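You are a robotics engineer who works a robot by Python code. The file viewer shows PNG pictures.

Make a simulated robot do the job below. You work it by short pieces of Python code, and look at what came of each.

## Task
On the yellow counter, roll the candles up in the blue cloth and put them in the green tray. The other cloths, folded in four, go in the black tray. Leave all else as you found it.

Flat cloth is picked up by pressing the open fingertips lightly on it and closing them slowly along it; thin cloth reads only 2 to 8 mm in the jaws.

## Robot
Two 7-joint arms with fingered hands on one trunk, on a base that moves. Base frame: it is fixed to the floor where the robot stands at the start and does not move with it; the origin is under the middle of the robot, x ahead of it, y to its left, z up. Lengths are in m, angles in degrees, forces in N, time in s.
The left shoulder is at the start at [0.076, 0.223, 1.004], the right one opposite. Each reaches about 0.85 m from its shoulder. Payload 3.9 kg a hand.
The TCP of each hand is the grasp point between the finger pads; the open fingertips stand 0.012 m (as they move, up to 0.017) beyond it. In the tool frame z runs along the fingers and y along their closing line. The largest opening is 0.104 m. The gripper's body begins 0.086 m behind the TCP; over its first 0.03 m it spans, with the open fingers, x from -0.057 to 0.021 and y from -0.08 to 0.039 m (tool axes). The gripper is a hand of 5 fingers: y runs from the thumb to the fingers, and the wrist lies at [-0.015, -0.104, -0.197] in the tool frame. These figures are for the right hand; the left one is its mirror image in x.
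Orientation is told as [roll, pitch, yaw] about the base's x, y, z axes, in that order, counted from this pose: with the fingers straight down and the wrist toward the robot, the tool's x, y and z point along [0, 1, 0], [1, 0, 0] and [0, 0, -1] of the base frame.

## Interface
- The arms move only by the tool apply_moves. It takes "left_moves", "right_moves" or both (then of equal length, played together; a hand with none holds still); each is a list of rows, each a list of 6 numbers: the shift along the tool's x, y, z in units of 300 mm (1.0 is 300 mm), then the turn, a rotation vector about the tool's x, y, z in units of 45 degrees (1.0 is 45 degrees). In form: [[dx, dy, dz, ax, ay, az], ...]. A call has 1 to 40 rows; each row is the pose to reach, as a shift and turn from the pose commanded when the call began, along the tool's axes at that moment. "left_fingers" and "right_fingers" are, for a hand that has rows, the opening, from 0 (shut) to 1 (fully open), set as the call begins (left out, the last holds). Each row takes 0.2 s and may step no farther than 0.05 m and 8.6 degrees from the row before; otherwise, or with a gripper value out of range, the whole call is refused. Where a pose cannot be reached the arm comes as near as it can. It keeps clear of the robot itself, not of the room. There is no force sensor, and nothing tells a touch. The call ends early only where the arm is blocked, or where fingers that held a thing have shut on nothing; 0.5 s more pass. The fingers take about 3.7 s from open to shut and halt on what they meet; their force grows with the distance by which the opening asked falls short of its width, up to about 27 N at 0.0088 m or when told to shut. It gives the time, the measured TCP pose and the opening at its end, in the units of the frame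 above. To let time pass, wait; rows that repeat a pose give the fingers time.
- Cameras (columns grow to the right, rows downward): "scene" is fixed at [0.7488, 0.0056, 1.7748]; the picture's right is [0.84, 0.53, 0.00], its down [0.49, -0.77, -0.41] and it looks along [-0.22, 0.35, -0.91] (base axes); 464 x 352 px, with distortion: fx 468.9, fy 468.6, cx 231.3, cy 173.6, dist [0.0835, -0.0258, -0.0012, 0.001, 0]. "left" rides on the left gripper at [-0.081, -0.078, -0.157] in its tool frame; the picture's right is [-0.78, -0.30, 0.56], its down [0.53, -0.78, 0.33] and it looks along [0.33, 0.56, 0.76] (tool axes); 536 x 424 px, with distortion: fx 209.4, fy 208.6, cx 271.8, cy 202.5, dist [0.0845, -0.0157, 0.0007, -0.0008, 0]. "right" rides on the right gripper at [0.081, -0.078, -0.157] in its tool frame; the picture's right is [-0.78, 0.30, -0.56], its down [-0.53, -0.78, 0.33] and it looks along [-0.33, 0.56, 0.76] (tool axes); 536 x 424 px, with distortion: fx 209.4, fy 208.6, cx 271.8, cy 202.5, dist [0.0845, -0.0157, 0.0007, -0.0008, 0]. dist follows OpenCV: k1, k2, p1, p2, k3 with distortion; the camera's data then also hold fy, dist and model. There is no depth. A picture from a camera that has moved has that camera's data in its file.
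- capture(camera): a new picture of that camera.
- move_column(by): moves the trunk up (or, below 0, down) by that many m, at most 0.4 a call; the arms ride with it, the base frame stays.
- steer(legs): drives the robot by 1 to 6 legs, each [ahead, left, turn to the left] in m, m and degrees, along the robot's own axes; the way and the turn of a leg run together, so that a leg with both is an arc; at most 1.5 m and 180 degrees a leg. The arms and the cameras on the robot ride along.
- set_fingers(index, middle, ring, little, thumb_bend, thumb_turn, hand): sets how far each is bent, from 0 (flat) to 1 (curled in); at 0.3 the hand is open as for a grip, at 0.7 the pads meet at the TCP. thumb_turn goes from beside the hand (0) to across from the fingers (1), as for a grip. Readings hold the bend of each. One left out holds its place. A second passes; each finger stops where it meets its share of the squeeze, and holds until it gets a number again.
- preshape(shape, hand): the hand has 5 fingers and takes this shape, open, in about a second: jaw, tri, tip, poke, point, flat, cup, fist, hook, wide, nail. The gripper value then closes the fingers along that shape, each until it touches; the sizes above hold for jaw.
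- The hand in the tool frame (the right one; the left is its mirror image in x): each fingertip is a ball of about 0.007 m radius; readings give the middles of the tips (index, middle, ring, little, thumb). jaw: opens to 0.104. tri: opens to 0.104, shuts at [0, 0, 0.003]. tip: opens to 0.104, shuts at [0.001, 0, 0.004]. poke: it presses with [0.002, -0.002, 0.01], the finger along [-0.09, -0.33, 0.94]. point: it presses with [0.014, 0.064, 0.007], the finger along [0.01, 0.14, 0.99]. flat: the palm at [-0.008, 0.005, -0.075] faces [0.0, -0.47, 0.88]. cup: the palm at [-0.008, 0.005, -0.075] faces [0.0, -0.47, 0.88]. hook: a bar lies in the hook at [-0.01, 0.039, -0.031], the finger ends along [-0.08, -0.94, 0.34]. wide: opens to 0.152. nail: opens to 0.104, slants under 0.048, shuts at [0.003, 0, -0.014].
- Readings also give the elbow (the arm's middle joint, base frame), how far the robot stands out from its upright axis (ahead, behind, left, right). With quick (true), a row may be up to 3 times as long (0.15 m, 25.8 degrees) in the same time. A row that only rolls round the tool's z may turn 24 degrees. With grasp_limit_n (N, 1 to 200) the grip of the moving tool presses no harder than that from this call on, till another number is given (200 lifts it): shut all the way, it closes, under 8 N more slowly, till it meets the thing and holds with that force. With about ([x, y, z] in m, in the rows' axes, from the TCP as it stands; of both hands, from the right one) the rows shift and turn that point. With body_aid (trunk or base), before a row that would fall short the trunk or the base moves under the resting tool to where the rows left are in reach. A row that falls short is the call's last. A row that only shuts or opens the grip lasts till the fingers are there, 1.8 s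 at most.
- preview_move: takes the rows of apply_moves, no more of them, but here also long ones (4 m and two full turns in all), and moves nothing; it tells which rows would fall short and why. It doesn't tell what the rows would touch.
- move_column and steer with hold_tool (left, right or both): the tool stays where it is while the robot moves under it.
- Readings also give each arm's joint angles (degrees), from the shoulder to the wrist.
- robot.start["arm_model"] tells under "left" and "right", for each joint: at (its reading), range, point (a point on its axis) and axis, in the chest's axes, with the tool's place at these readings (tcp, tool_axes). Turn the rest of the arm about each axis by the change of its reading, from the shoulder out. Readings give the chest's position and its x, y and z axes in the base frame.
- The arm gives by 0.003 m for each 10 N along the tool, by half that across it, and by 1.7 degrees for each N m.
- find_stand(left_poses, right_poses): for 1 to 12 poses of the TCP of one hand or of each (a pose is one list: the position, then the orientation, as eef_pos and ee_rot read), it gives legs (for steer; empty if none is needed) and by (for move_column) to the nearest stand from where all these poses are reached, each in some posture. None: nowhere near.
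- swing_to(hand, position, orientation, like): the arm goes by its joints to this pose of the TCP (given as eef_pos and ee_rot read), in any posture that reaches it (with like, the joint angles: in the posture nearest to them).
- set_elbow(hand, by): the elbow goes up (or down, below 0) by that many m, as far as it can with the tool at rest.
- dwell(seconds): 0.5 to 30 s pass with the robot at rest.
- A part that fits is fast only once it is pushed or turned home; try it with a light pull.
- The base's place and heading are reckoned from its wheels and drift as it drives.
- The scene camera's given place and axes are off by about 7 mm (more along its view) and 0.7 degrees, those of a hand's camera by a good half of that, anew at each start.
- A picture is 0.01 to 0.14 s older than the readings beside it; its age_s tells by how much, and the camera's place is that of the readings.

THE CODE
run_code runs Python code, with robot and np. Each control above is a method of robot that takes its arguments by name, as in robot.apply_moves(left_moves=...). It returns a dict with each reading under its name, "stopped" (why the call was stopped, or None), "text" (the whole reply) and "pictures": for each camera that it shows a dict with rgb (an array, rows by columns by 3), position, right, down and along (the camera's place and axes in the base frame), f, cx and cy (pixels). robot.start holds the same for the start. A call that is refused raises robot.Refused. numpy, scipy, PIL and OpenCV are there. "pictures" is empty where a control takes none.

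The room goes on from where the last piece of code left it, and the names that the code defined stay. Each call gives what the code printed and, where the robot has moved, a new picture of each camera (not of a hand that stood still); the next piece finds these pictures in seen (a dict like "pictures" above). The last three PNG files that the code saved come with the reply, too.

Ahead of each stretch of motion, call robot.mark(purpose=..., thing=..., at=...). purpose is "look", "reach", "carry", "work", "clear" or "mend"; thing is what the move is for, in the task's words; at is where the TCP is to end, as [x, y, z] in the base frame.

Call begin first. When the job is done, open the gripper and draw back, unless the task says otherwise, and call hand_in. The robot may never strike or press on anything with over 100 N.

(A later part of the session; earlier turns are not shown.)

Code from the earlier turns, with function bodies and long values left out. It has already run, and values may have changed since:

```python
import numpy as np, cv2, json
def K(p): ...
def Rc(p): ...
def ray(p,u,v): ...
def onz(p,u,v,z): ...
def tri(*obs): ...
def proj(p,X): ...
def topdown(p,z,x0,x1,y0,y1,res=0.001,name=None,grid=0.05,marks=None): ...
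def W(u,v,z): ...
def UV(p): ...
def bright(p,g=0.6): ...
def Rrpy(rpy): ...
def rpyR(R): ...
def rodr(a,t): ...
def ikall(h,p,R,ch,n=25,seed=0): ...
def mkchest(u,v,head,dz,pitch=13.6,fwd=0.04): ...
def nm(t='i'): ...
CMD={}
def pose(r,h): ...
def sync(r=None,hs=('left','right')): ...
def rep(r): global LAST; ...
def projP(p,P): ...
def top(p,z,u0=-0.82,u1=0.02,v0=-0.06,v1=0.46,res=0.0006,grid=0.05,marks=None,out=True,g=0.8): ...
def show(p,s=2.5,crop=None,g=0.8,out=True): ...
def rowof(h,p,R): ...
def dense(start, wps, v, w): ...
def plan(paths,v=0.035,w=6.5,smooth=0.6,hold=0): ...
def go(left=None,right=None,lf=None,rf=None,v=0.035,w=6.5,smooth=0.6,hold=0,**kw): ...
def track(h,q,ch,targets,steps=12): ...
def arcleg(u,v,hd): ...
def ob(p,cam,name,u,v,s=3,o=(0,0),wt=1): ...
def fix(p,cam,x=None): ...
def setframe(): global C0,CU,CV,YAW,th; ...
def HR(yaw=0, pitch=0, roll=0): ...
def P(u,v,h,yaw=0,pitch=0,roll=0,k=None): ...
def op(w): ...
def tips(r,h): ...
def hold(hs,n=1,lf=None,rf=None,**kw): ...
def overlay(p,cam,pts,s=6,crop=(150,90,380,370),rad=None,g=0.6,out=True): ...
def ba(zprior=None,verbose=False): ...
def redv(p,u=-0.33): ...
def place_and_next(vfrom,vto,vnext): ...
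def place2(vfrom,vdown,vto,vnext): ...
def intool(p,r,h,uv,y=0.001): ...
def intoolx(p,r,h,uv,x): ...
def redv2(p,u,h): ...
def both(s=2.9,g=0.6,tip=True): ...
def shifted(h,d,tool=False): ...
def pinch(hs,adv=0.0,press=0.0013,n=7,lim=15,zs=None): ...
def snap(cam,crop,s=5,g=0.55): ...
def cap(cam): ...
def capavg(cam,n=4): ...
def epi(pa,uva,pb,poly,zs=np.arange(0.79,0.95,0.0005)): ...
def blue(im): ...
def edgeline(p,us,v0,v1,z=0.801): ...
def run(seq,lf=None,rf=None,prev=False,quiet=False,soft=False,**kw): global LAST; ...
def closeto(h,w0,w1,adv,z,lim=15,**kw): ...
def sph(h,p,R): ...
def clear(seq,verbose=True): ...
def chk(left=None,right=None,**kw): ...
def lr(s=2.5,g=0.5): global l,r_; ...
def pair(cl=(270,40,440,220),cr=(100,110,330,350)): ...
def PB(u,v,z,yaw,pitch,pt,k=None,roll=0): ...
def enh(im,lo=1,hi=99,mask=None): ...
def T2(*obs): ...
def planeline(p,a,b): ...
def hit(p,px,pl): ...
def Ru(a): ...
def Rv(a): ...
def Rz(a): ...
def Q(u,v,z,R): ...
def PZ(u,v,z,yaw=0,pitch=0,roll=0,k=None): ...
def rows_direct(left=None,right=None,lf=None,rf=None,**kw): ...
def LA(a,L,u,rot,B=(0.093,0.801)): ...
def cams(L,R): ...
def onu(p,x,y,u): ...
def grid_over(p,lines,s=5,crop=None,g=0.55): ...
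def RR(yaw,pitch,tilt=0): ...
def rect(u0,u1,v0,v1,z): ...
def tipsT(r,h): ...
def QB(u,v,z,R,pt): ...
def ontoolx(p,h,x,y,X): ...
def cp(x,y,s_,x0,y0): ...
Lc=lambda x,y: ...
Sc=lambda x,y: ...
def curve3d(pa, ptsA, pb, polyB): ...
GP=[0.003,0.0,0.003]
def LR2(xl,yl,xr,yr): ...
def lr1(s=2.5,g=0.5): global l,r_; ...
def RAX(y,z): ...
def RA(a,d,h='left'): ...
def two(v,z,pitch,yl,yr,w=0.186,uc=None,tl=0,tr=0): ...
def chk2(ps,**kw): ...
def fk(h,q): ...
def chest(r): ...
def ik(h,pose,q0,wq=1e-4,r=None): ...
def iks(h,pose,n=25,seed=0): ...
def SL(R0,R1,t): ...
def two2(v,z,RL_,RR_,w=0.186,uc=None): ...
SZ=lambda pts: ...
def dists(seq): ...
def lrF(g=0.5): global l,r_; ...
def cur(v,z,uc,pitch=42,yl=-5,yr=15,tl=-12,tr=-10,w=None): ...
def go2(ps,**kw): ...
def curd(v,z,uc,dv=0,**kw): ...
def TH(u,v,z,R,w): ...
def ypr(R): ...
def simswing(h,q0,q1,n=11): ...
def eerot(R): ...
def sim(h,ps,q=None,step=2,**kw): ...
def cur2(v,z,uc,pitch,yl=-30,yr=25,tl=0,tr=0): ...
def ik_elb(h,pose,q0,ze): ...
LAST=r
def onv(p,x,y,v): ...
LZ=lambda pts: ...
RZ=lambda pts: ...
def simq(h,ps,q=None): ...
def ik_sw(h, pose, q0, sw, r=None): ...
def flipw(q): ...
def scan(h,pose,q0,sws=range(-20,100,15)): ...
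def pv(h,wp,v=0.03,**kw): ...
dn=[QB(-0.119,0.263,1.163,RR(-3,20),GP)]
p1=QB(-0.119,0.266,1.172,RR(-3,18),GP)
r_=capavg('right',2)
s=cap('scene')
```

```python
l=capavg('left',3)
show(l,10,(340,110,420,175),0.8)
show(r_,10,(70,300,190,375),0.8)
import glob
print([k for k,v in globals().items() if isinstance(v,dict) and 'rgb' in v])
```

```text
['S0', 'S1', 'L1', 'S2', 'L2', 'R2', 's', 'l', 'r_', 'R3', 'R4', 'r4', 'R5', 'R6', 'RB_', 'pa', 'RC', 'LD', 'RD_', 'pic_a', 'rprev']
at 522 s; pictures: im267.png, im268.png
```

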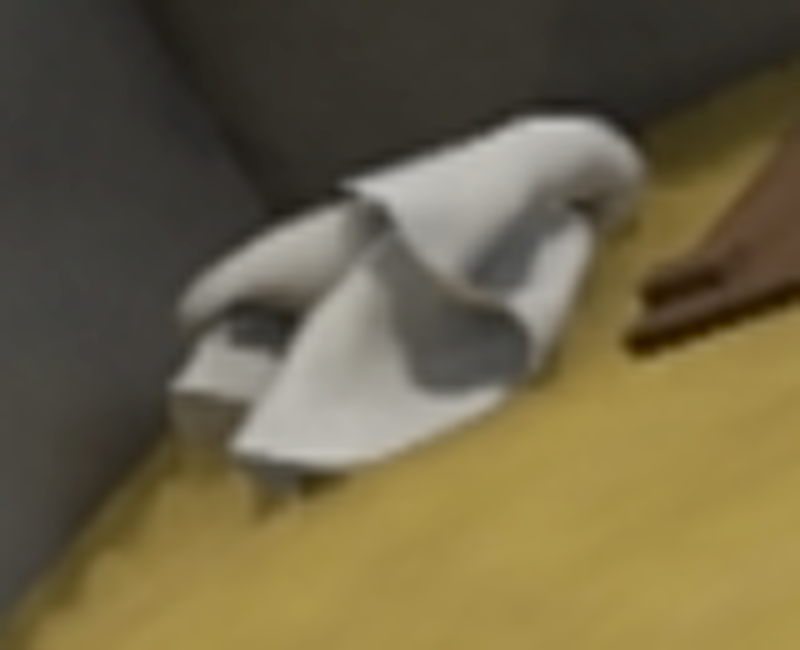

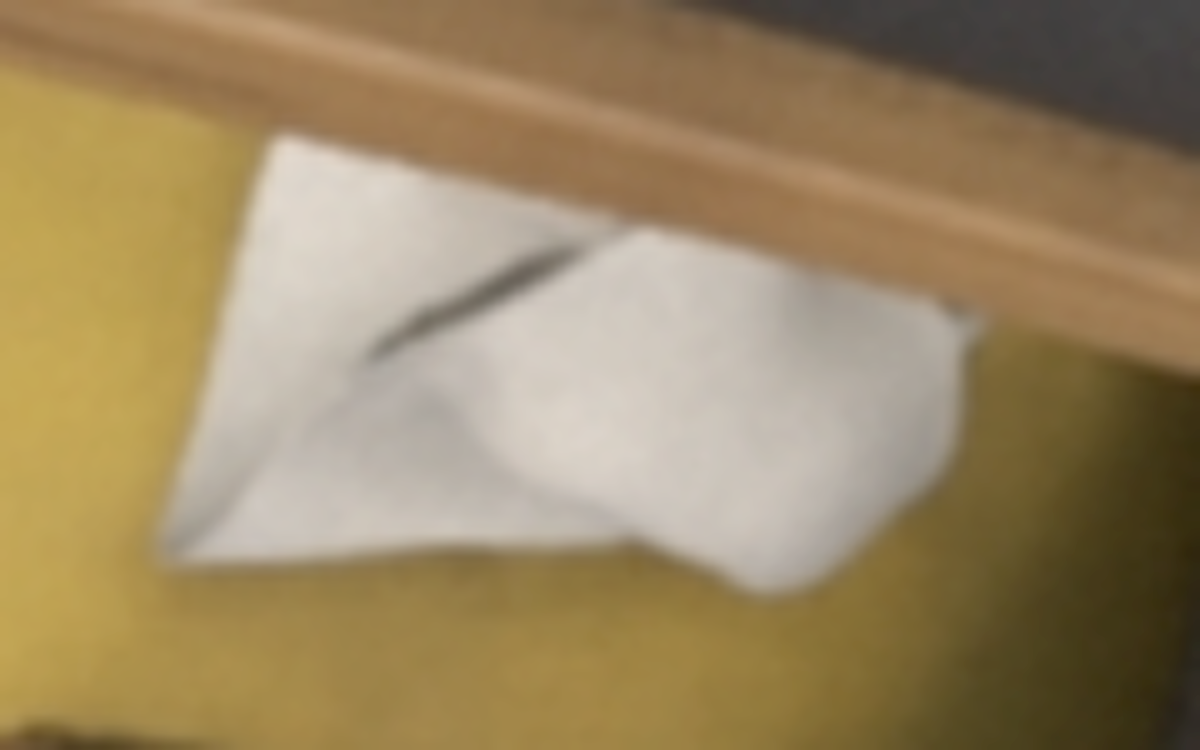

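```python
wp=[QB(-0.16,0.14,1.225,RR(0,28),GP),QB(-0.22,0.085,1.12,RR(0,30),GP),QB(-0.24,0.12,1.0,RR(-5,30),GP),QB(-0.24,0.22,0.90,RR(-15,35),GP)]
S_=plan({'right':wp},v=0.035);clear(S_)
o=simq('right',S_['right'])
for x in o[::2]+[o[-1]]: print(x[0].round().astype(int),round(x[1],4),x[2].round(3))
print(pv('right',wp,v=0.035))
for yaw,pitch in [(-15,35),(-30,45),(-45,50),(-60,50),(0,50),(0,20)]:
    p_=QB(-0.195,0.305,0.826,RR(yaw,pitch),GP);w_=UV(p_[0]+p_[1]@np.array([-0.015,-0.104,-0.197]))
    print(yaw,pitch,w_.round(3),np.linalg.norm(w_-np.array([-0.40,-0.424,1.24])).round(3),ik('right',p_,o[-1][0])[1].round(4))
```

```text
clear {}
[ 74  40 -20  63  48 -71  -6] 0.0 [-0.169 -0.193  1.186]
[ 60  48 -14  86  52 -73   3] 0.0 [-0.14  -0.244  1.145]
[ 44  52  -7 101  51 -70  10] 0.0 [-0.13  -0.289  1.108]
[ 29  51  -2 112  45 -65  16] 0.0 [-0.134 -0.329  1.07 ]
[ 21  46  -3 114  35 -60  19] 0.0 [-0.156 -0.343  1.035]
[ 18  39  -7 108  24 -53  20] 0.0 [-0.188 -0.343  1.003]
[ 20  30  -9  97  12 -45  21] 0.0 [-0.229 -0.321  0.979]
[ 24  20  -9  82  -1 -35  24] 0.0 [-0.277 -0.289  0.967]
[ 26  17  -8  77  -5 -32  25] 0.0 [-0.291 -0.279  0.966]
(16, 'every row is in reach\nright ')
-15 35 [-0.229  0.107  0.93 ] 0.638 0.0047
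-30 45 [-0.287  0.11   0.894] 0.646 0.0122
-45 50 [-0.338  0.137  0.875] 0.672 0.0328
-60 50 [-0.377  0.179  0.875] 0.706 0.0563
0 50 [-0.177  0.085  0.875] 0.665 0.0275
0 20 [-0.177  0.139  0.978] 0.66 0.0229
at 522 s; pictures: scene
```

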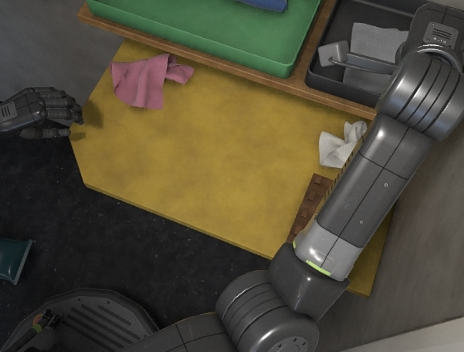

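```python
robot.mark(purpose='reach',thing='white cloth',at=list(map(float,W(-0.195,0.305,0.826))))
wp=[QB(-0.16,0.14,1.225,RR(0,28),GP),QB(-0.21,0.085,1.12,RR(0,30),GP),QB(-0.21,0.12,1.0,RR(-5,30),GP),QB(-0.20,0.20,0.91,RR(-12,35),GP)]
r=go(right=wp,v=0.038,soft=True)
s=capavg('scene',3);r_=capavg('right',3)
top(s,1.14,u0=-0.30,u1=0.0,v0=0.16,v1=0.42,res=0.0004,g=0.6)
show(s,8,(300,100,410,190),1.0)
show(r_,3,None,0.9)
```

```text
t 526.2 stopped None
  left uvz [-0.6643  0.0613  0.9523] rot [-0.2, -40.3, 56.7] w 0.0304 elb [-1.09 -0.19  1.12] q [53, 56, -87, 117, 147, 24, -82]
  right uvz [-0.1981  0.1972  0.9119] rot [0.0, -34.8, 89.4] w 0.0335 elb [-0.24 -0.3   0.98] q [23, 27, -9, 80, 9, -30, 20]
at 526 s; pictures: scene, right, top269.png, im270.png, im271.png
```

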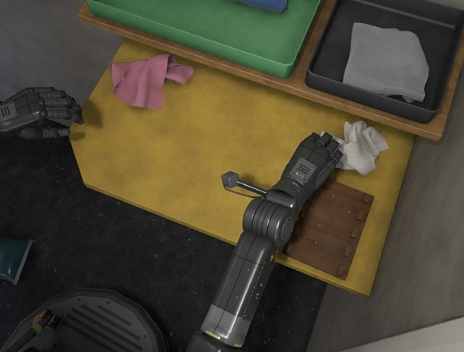

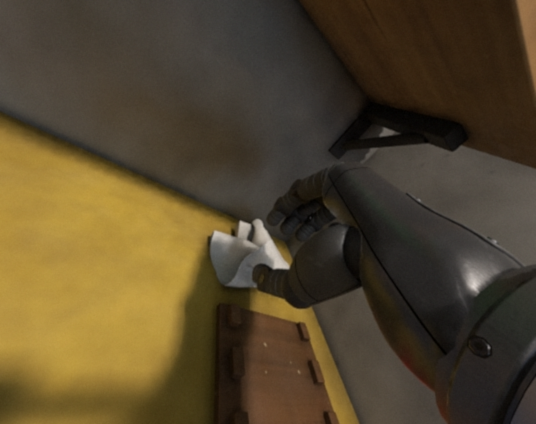

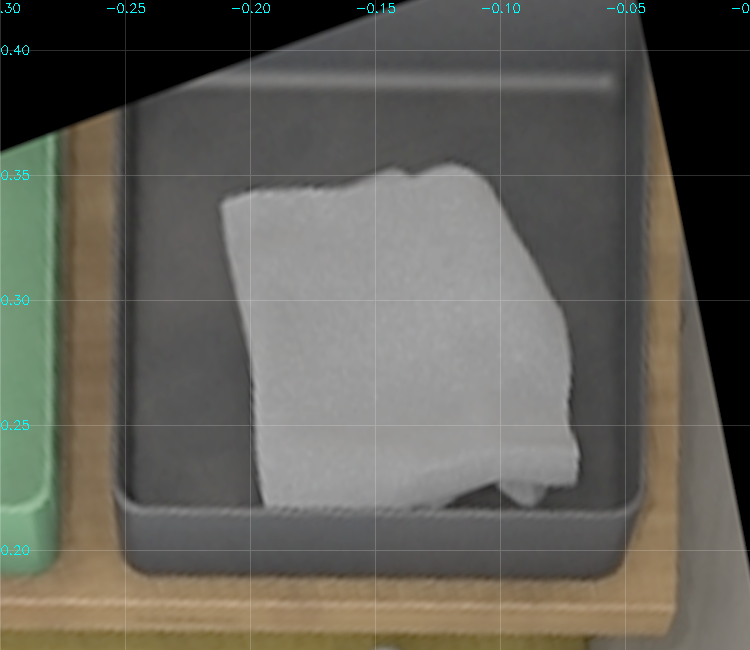

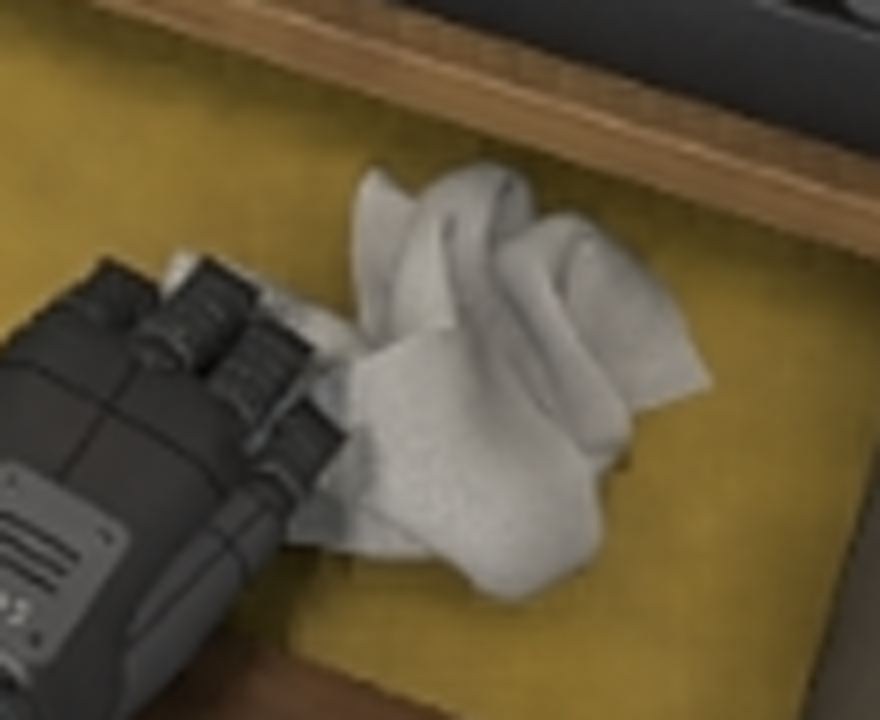

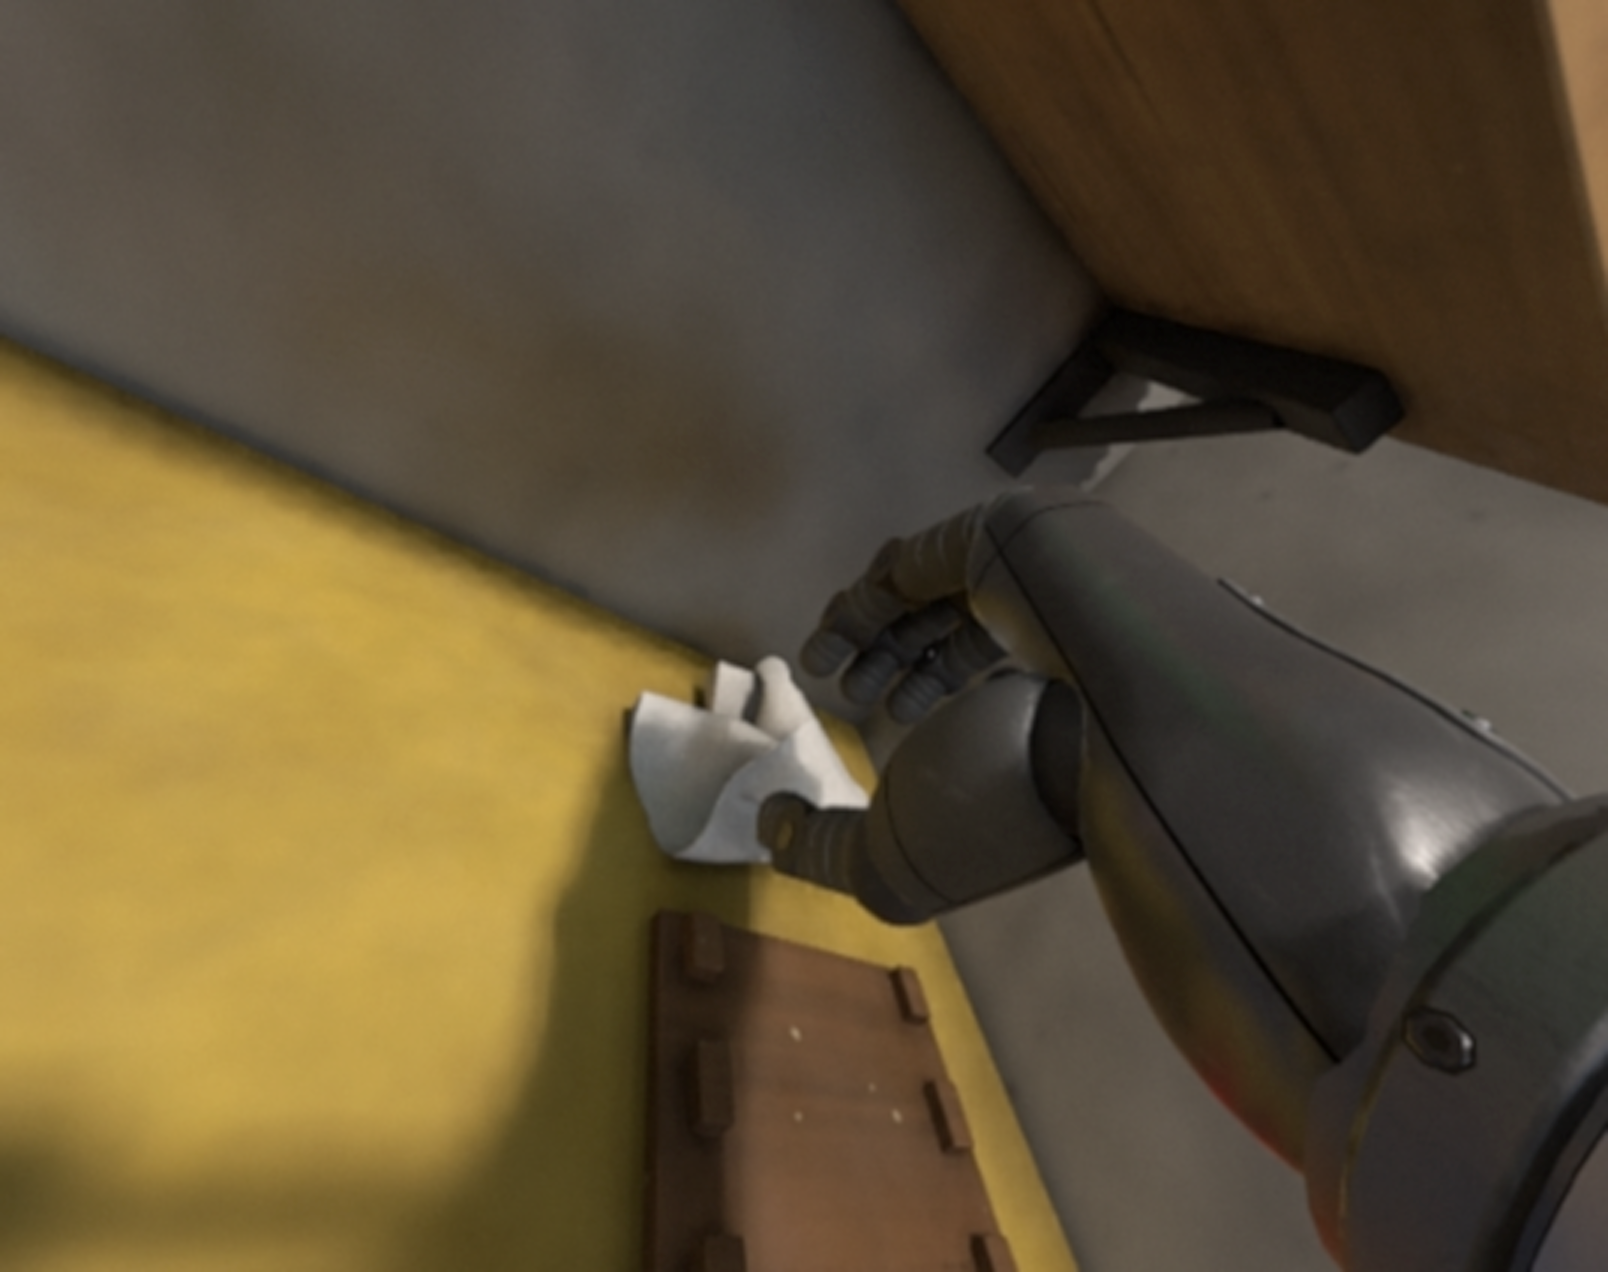

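```python
l=capavg('left',4)
show(r_,10,(195,205,305,300),1.0)
show(l,10,(340,110,420,175),0.8)
print(T2((s,*cp(455,325,8,300,100)),(l,*cp(345,187,10,340,110)),(r_,*cp(812,720,3,0,0))))
```

```text
(array([-0.1229,  0.2917,  0.8577]), [0.0021, 0.0035, 0.0046])
at 526 s; pictures: im272.png, im273.png
```

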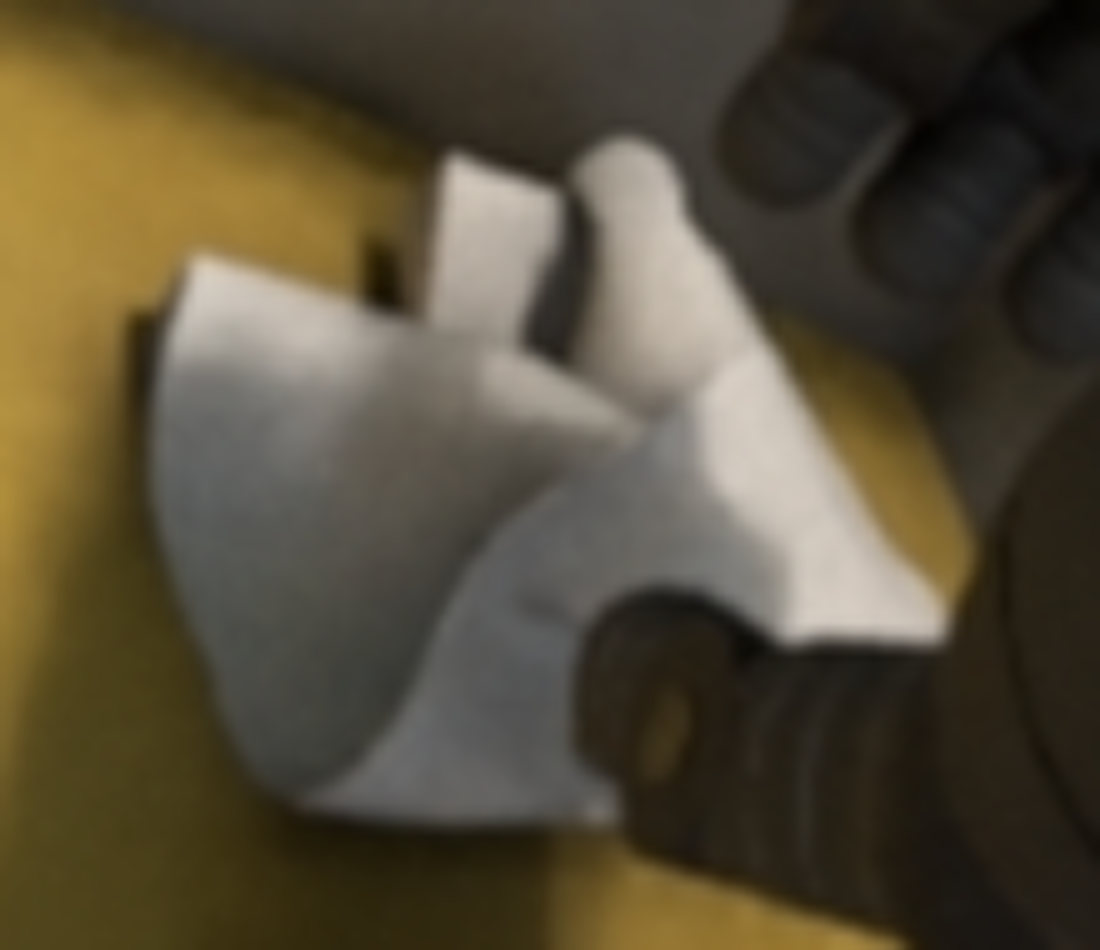

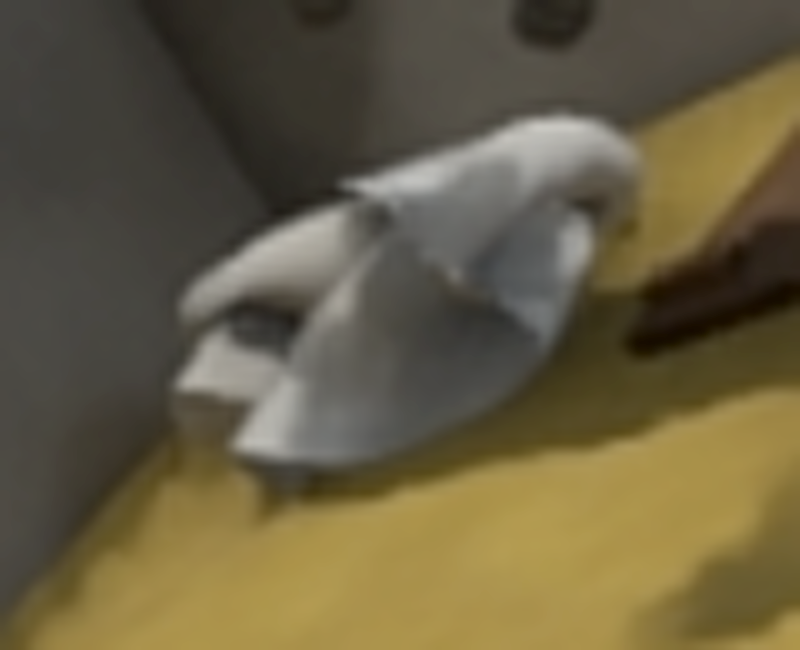

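```python
pr=[(760,340),(700,385),(640,430),(560,480),(500,530),(450,600),(420,670),(370,760),(300,800),(220,700),(170,580),(150,470),(165,340),(195,255)]
pl=[(345,187),(385,205),(415,250),(450,280),(500,305),(535,330),(545,355),(520,390),(480,420),(410,448),(350,465),(290,465),(235,450)]
out=curve3d(r_,[cp(x,y,10,195,205) for x,y in pr],l,[cp(x,y,10,340,110) for x,y in pl])
X=np.array([o[0] for o in out]);print(np.linalg.norm(np.diff(X,axis=0),axis=1).cumsum().round(3))
pr2=[(195,255),(350,300),(500,345),(640,420)];pl2=[(235,450),(280,370),(330,290),(395,230)]
out=curve3d(r_,[cp(x,y,10,195,205) for x,y in pr2],l,[cp(x,y,10,340,110) for x,y in pl2])
print(T2((r_,*cp(452,152,10,195,205)),(l,*cp(175,385,10,340,110)),(s,*cp(372,172,8,300,100))))
```

```text
[270.5 238.5] (array([-0.1359,  0.2796,  0.863 ]), 0.0)
[264.5 243. ] (array([-0.1486,  0.2669,  0.8603]), 0.0001)
[258.5 247.5] (array([-0.1569,  0.2596,  0.8552]), 0.0)
[250.5 252.5] (array([-0.1664,  0.253 ,  0.8484]), 0.0001)
[244.5 257.5] (array([-0.1733,  0.2463,  0.8433]), 0.0001)
[239.5 264.5] (array([-0.1761,  0.2405,  0.8355]), 0.0001)
[236.5 271.5] (array([-0.176 ,  0.2359,  0.8282]), 0.0001)
[231.5 280.5] (array([-0.1756,  0.2316,  0.8163]), 0.0001)
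[224.5 284.5] (array([-0.1828,  0.2278,  0.8119]), 0.0003)
[216.5 274.5] (array([-0.2106,  0.2132,  0.8387]), 0.0001)
[211.5 262.5] (array([-0.2265,  0.2099,  0.8553]), 0.0001)
[209.5 251.5] (array([-0.2375,  0.2066,  0.87  ]), 0.0001)
[211.  238.5] (array([-0.2036,  0.2921,  0.8167]), 0.0001)
[214. 230.] (array([-0.2477,  0.2057,  0.894 ]), 0.0001)
[0.018 0.03  0.044 0.055 0.065 0.073 0.086 0.095 0.137 0.16  0.178 0.285 0.409]
[214. 230.] (array([-0.2116,  0.2845,  0.8371]), 0.0)
[229.5 234.5] (array([-0.1942,  0.2761,  0.8455]), 0.0)
[244.5 239. ] (array([-0.1738,  0.2728,  0.85  ]), 0.0)
[258.5 246.5] (array([-0.1494,  0.2706,  0.8488]), 0.0)
(array([-0.1563,  0.3466,  0.8334]), [0.0032, 0.0022, 0.0013])
at 526 s; pictures: none, as the robot has not moved
```

```python
for yaw,pitch in [(-10,15),(-15,25),(-15,32)]:
    p_=QB(-0.13,0.283,0.853,RR(yaw,pitch),GP)
    print(yaw,pitch,pv('right',[QB(-0.14,0.27,0.90,RR(yaw,pitch),GP),p_]))
    seq=plan({'right':[p_]})['right']
    print(robot.preview_move(right_moves=[rowof('right',*x) for x in seq])['text'][:420])
    f=robot.find_stand(right_poses=[list(map(float,p_[0]))+list(map(float,eerot(p_[1])))]);print(f['text'][:200])
print(chest(LAST)[1],UV(chest(LAST)[0]))
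```

```text
-10 15 (6, 'right hand would fall short: row 5, 6 (row 5: the arm is stretched; short by 0.007 m and 0.0 degrees; the last pose is in reach with the trunk moved by -0.15 m; with body_aid the robot looks for a place from which the rows are in ')
right hand would fall short: row 5 (row 5: the arm is stretched; short by 0.012 m and 2.0 degrees; the last pose is in reach with the trunk moved by -0.15 m; with body_aid the robot looks for a place from which the rows are in reach)
right fingertips at the last pose, as now bent (base frame): [[0.684, 0.574, 0.858], [0.701, 0.574, 0.858], [0.717, 0.574, 0.862], [0.732, 0.573, 0.874], [0.691, 0.525, 0.846]]
legs: [[0.15, -0.075, 0.0]]
by: 0.0
-15 25 (6, 'every row is in reach\nright ')
every row is in reach
right fingertips at the last pose, as now bent (base frame): [[0.686, 0.573, 0.862], [0.703, 0.572, 0.862], [0.719, 0.569, 0.866], [0.733, 0.565, 0.878], [0.689, 0.526, 0.842]]
legs: [[0.15, 0.0, 0.0]]
by: 0.0
-15 32 (6, 'every row is in reach\nright ')
every row is in reach
right fingertips at the last pose, as now bent (base frame): [[0.686, 0.572, 0.865], [0.703, 0.571, 0.865], [0.718, 0.568, 0.869], [0.733, 0.562, 0.88], [0.689, 0.528, 0.839]]
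legs: [[0.075, 0.0, 0.0]]
by: -0.1
[[-0.1031 -0.9947 -0.0007]
 [ 0.9946 -0.1031  0.0063]
 [-0.0064  0.      1.    ]] [-0.6259 -0.4366  1.2422]
at 526 s; pictures: scene
```

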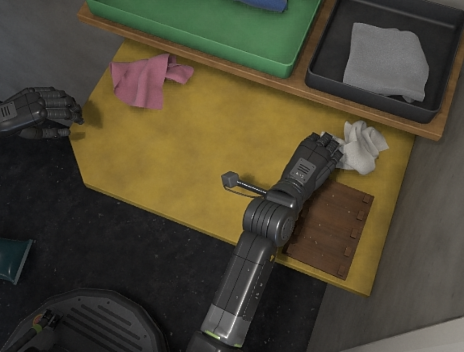

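```python
Rw=RR(-15,25)
rW0=r_
r=go(right=[QB(-0.138,0.268,0.893,Rw,GP)],v=0.03,soft=True)
r_=capavg('right',3);l=capavg('left',3);s=capavg('scene',2)
show(r_,7,(170,190,320,330),1.0)
show(l,10,(340,95,420,175),0.8)
print([UV(t).round(3) for t in tips(r,'right')])
```

```text
t 527.6 stopped None
  left uvz [-0.6643  0.0614  0.9522] rot [-0.1, -40.2, 56.7] w 0.0304 elb [-1.09 -0.19  1.12] q [53, 56, -87, 117, 147, 24, -82]
  right uvz [-0.1357  0.2662  0.8953] rot [0.1, -24.9, 86.6] w 0.0335 elb [-0.24 -0.21  1.06] q [47, 27, -20, 45, 26, -27, 8]
[array([-0.135,  0.292,  0.902]), array([-0.119,  0.287,  0.902]), array([-0.104,  0.281,  0.906]), array([-0.09 ,  0.274,  0.918]), array([-0.141,  0.244,  0.882])]
at 528 s; pictures: scene, right, im274.png, im275.png
```

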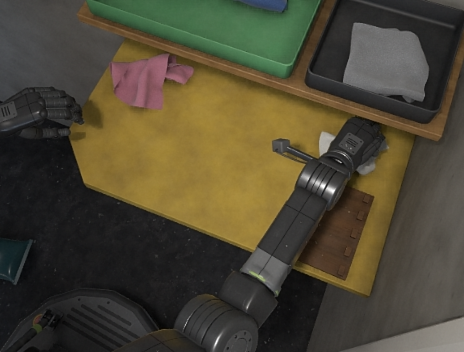

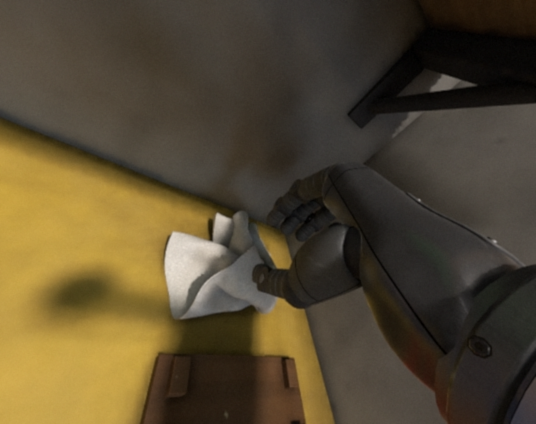

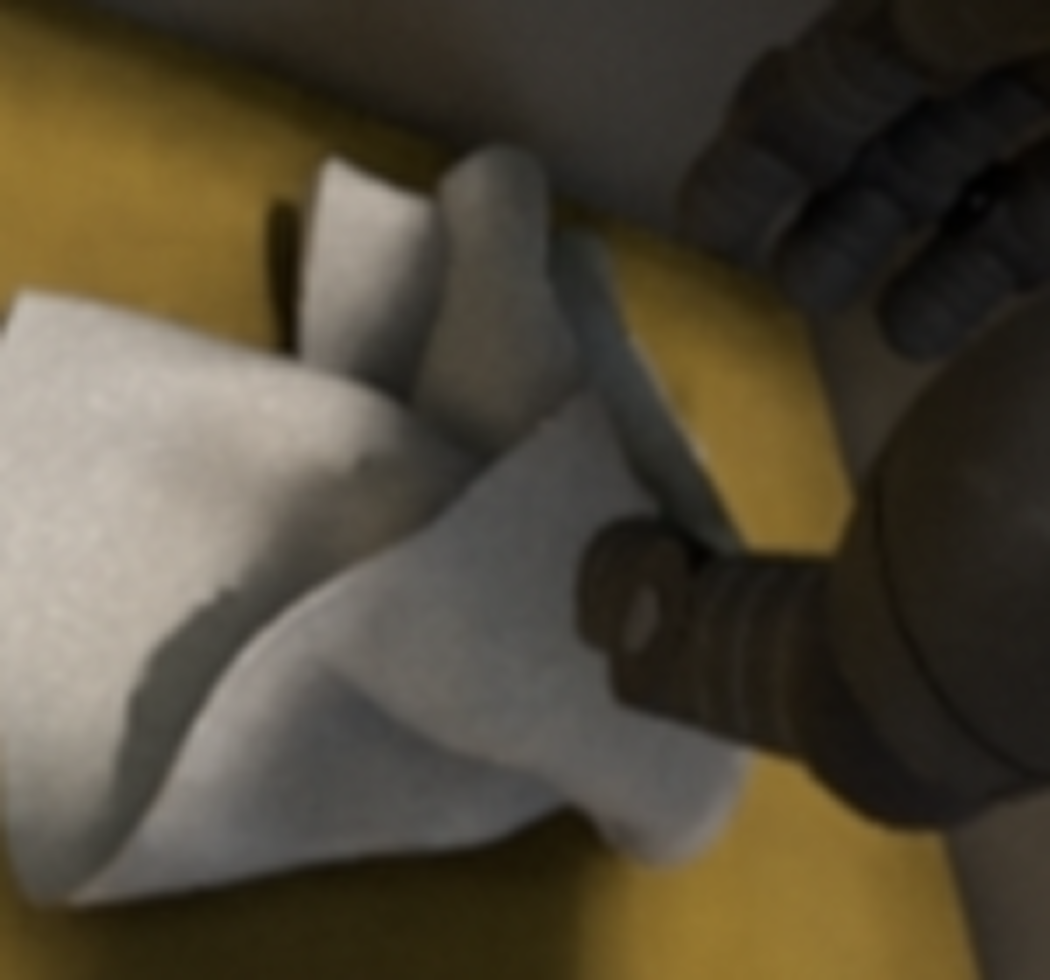

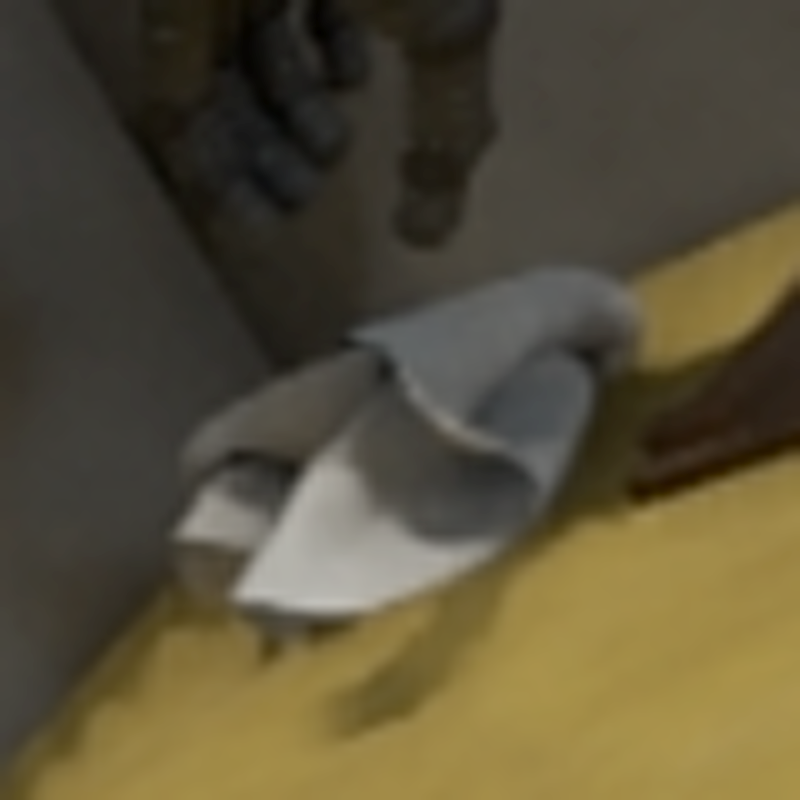

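```python
sw0=s
B=T2((r_,*cp(592,385,7,170,190)),(rW0,*cp(762,338,10,195,205)),(l,*cp(352,337,10,340,95)));print('B',B)
print('B rr',T2((r_,*cp(592,385,7,170,190)),(rW0,*cp(762,338,10,195,205))))
print('B r l',T2((r_,*cp(592,385,7,170,190)),(l,*cp(352,337,10,340,95))))
print('A',T2((r_,*cp(22,291,7,170,190)),(rW0,*cp(195,255,10,195,205)),(l,*cp(235,600,10,340,95))))
print('D',T2((r_,*cp(330,157,7,170,190)),(rW0,*cp(452,152,10,195,205)),(l,*cp(175,538,10,340,95))))
print('ridge end',T2((r_,*cp(500,147,7,170,190)),(rW0,*cp(625,135,10,195,205))))
print('bend',T2((r_,*cp(62,905,7,170,190)),(rW0,*cp(300,805,10,195,205))))
for t in tips(r,'right'):
    x,y=projP(l,t[None]);x2,y2=projP(r_,t[None]);print(((x[0]+.5-340)*10).round(),((y[0]+.5-95)*10).round(),((x2[0]+.5-170)*7).round(),((y2[0]+.5-190)*7).round())
```

```text
B (array([-0.1312,  0.2846,  0.8616]), [0.0022, 0.0014, 0.0019])
B rr (array([-0.1242,  0.2941,  0.8545]), [0.0002, 0.0002])
B r l (array([-0.1306,  0.2849,  0.8621]), [0.0019, 0.0019])
A (array([-0.2025,  0.3047,  0.8244]), [0.0015, 0.0016, 0.0007])
D (array([-0.1607,  0.3429,  0.835 ]), [0.0012, 0.0019, 0.0009])
ridge end (array([-0.131 ,  0.352 ,  0.8453]), [0.0005, 0.0005])
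bend (array([-0.1756,  0.2353,  0.802 ]), [0.0003, 0.0003])
244.0 243.0 730.0 192.0
285.0 207.0 821.0 253.0
325.0 159.0 925.0 306.0
348.0 89.0 1062.0 325.0
426.0 232.0 659.0 568.0
at 528 s; pictures: none, as the robot has not moved
```

```python
Rw=RR(-15,23)
wp=[QB(-0.128,0.284,0.875,Rw,GP),QB(-0.127,0.286,0.857,Rw,GP)]
print(pv('right',wp,v=0.015))
r=go(right=wp,v=0.015,rf=op(0.026),soft=True)
r_=capavg('right',3);l=capavg('left',3)
show(r_,7,(170,170,320,310),0.7)
show(l,10,(340,95,420,175),0.7)
print([UV(t).round(3) for t in tips(r,'right')])
```

```text
(5, 'every row is in reach\nright ')
t 529.2 stopped None
  left uvz [-0.6645  0.0613  0.9523] rot [-0.1, -40.2, 56.7] w 0.0304 elb [-1.09 -0.19  1.12] q [54, 56, -87, 117, 147, 25, -82]
  right uvz [-0.1262  0.2836  0.8586] rot [0.1, -22.7, 86.4] w 0.0251 elb [-0.28 -0.14  1.12] q [65, 19, -28, 5, 70, -12, -38]
[array([-0.127,  0.305,  0.862]), array([-0.111,  0.3  ,  0.862]), array([-0.094,  0.295,  0.866]), array([-0.081,  0.289,  0.878]), array([-0.131,  0.266,  0.848])]
at 529 s; pictures: scene, right, im276.png, im277.png
```

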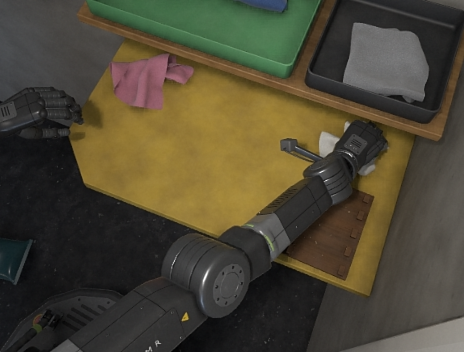

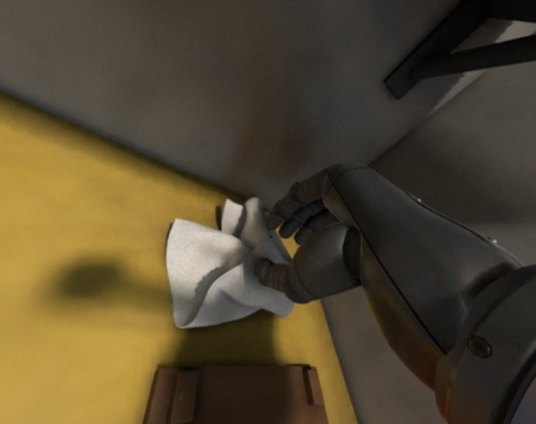

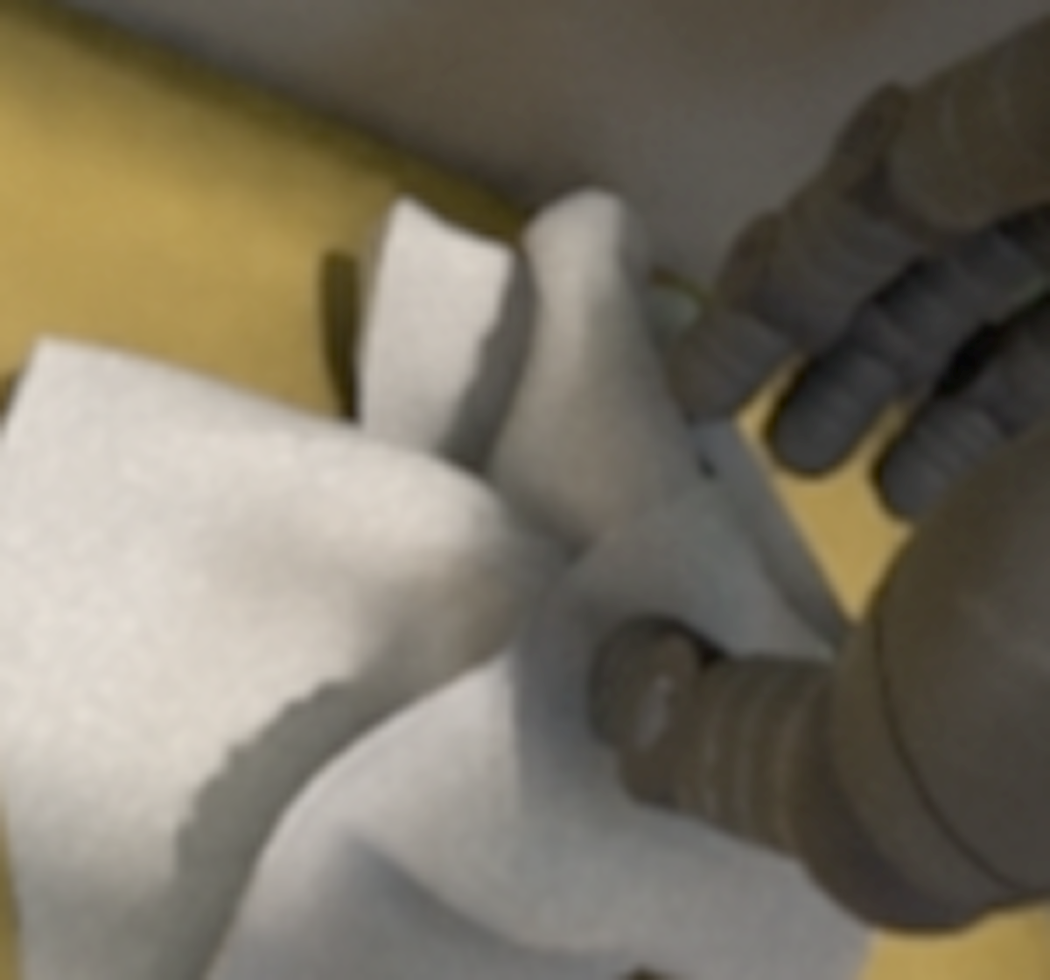

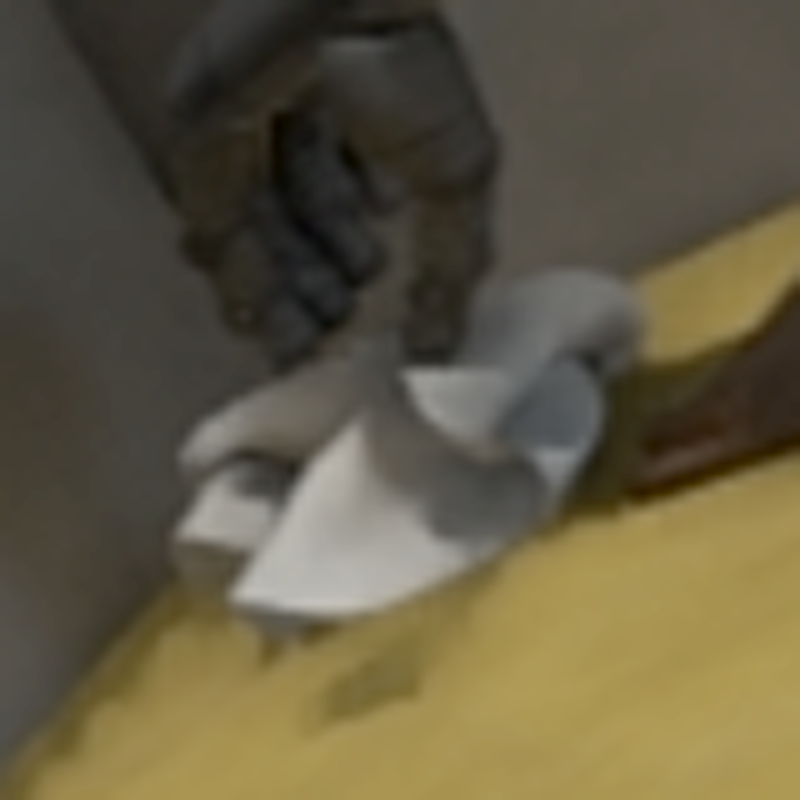

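```python
wp=[QB(-0.127,0.2825,0.847,Rw,GP)]
print(pv('right',wp,v=0.008))
r=go(right=wp,v=0.008,soft=True)
r_=capavg('right',4);l=capavg('left',3)
show(r_,10,(220,190,320,290),0.6)
show(l,12,(345,105,405,165),0.6)
print([UV(t).round(3) for t in tips(r,'right')])
```

```text
(3, 'right hand would fall short: row 1 (row 1: the arm is stretched; short by 0.003 m and 0.0 degrees; the last pose is in reach with the trunk moved by -0.1 m; with body_aid the robot looks for a place from which the rows are in reac')
t 529.4 stopped None
  left uvz [-0.6644  0.0614  0.9523] rot [-0.1, -40.2, 56.7] w 0.0304 elb [-1.09 -0.19  1.12] q [54, 56, -87, 117, 147, 25, -82]
  right uvz [-0.1262  0.2835  0.8585] rot [0.1, -22.7, 86.4] w 0.0251 elb [-0.28 -0.14  1.12] q [65, 19, -28, 5, 70, -12, -38]
[array([-0.127,  0.305,  0.862]), array([-0.111,  0.3  ,  0.862]), array([-0.094,  0.295,  0.866]), array([-0.081,  0.289,  0.878]), array([-0.131,  0.266,  0.848])]
at 529 s; pictures: scene, im278.png, im279.png
```

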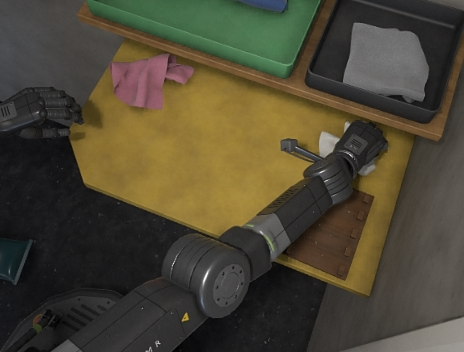

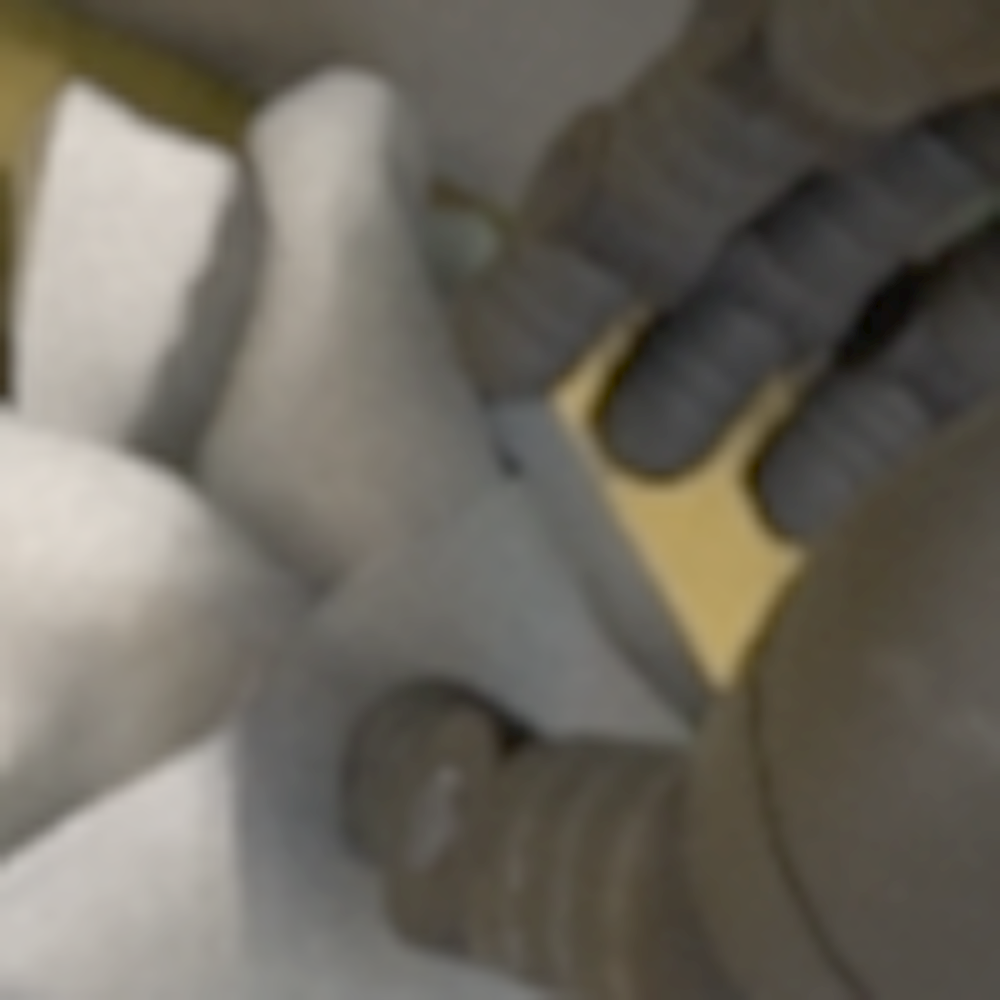

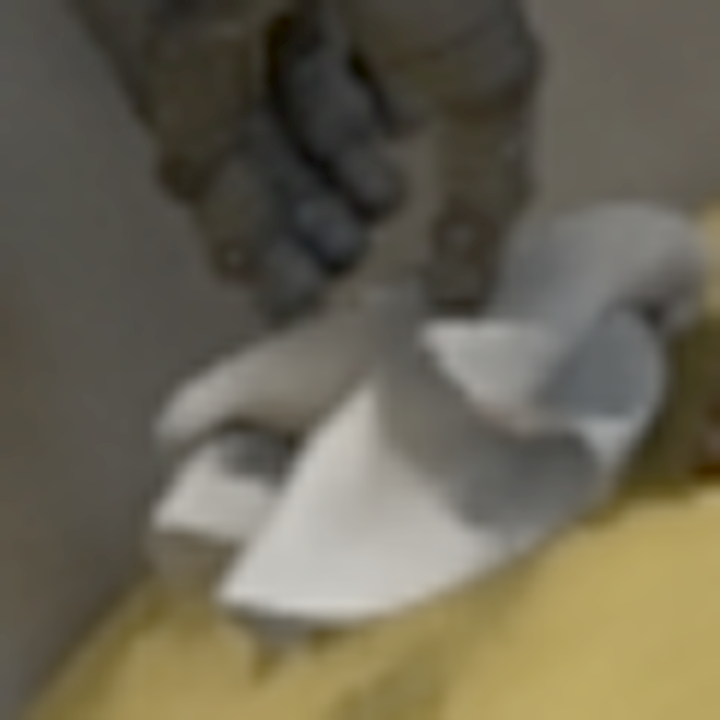

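```python
print(r['text'][:300])
sync(r,('right',))
Rw=RR(-16,27)
wp=[QB(-0.127,0.2825,0.8465,Rw,GP)]
t_=pv('right',wp,v=0.008,smooth=0);print(t_)
if 'every' in t_[1]:
    r=go(right=wp,v=0.008,smooth=0,soft=True)
    r_=capavg('right',4);l=capavg('left',3)
    show(r_,10,(220,190,320,290),0.6)
    show(l,12,(345,105,405,165),0.6)
    print([UV(t).round(3) for t in tips(r,'right')])
```

```text
time: 529.4
left_eef_pos: [0.2081, 0.2264, 0.9523]
left_ee_rot: [-0.1, -40.2, 56.7]
left_gripper_width: 0.0304
left_shape: jaw
left_bend: [0.58, 0.58, 0.59, 0.58, 0.58, 1.0]
left_fingertips: [[-0.0059, 0.0218, 0.0035], [0.0107, 0.0221, 0.0039], [0.0269, 0.0222, 0.0004], [0.0426, 0.025, -0.0118], [-0
(2, 'every row is in reach\nright ')
t 530.4 stopped None
  left uvz [-0.6645  0.0614  0.9522] rot [-0.2, -40.2, 56.7] w 0.0304 elb [-1.09 -0.19  1.12] q [54, 56, -87, 117, 147, 24, -82]
  right uvz [-0.1252  0.2803  0.8492] rot [0.1, -27.0, 85.4] w 0.0251 elb [-0.26 -0.17  1.08] q [56, 22, -28, 18, 53, -9, -17]
[array([-0.126,  0.301,  0.854]), array([-0.11 ,  0.296,  0.854]), array([-0.093,  0.291,  0.859]), array([-0.08 ,  0.284,  0.87 ]), array([-0.13 ,  0.264,  0.837])]
at 530 s; pictures: scene, right, im280.png, im281.png
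```

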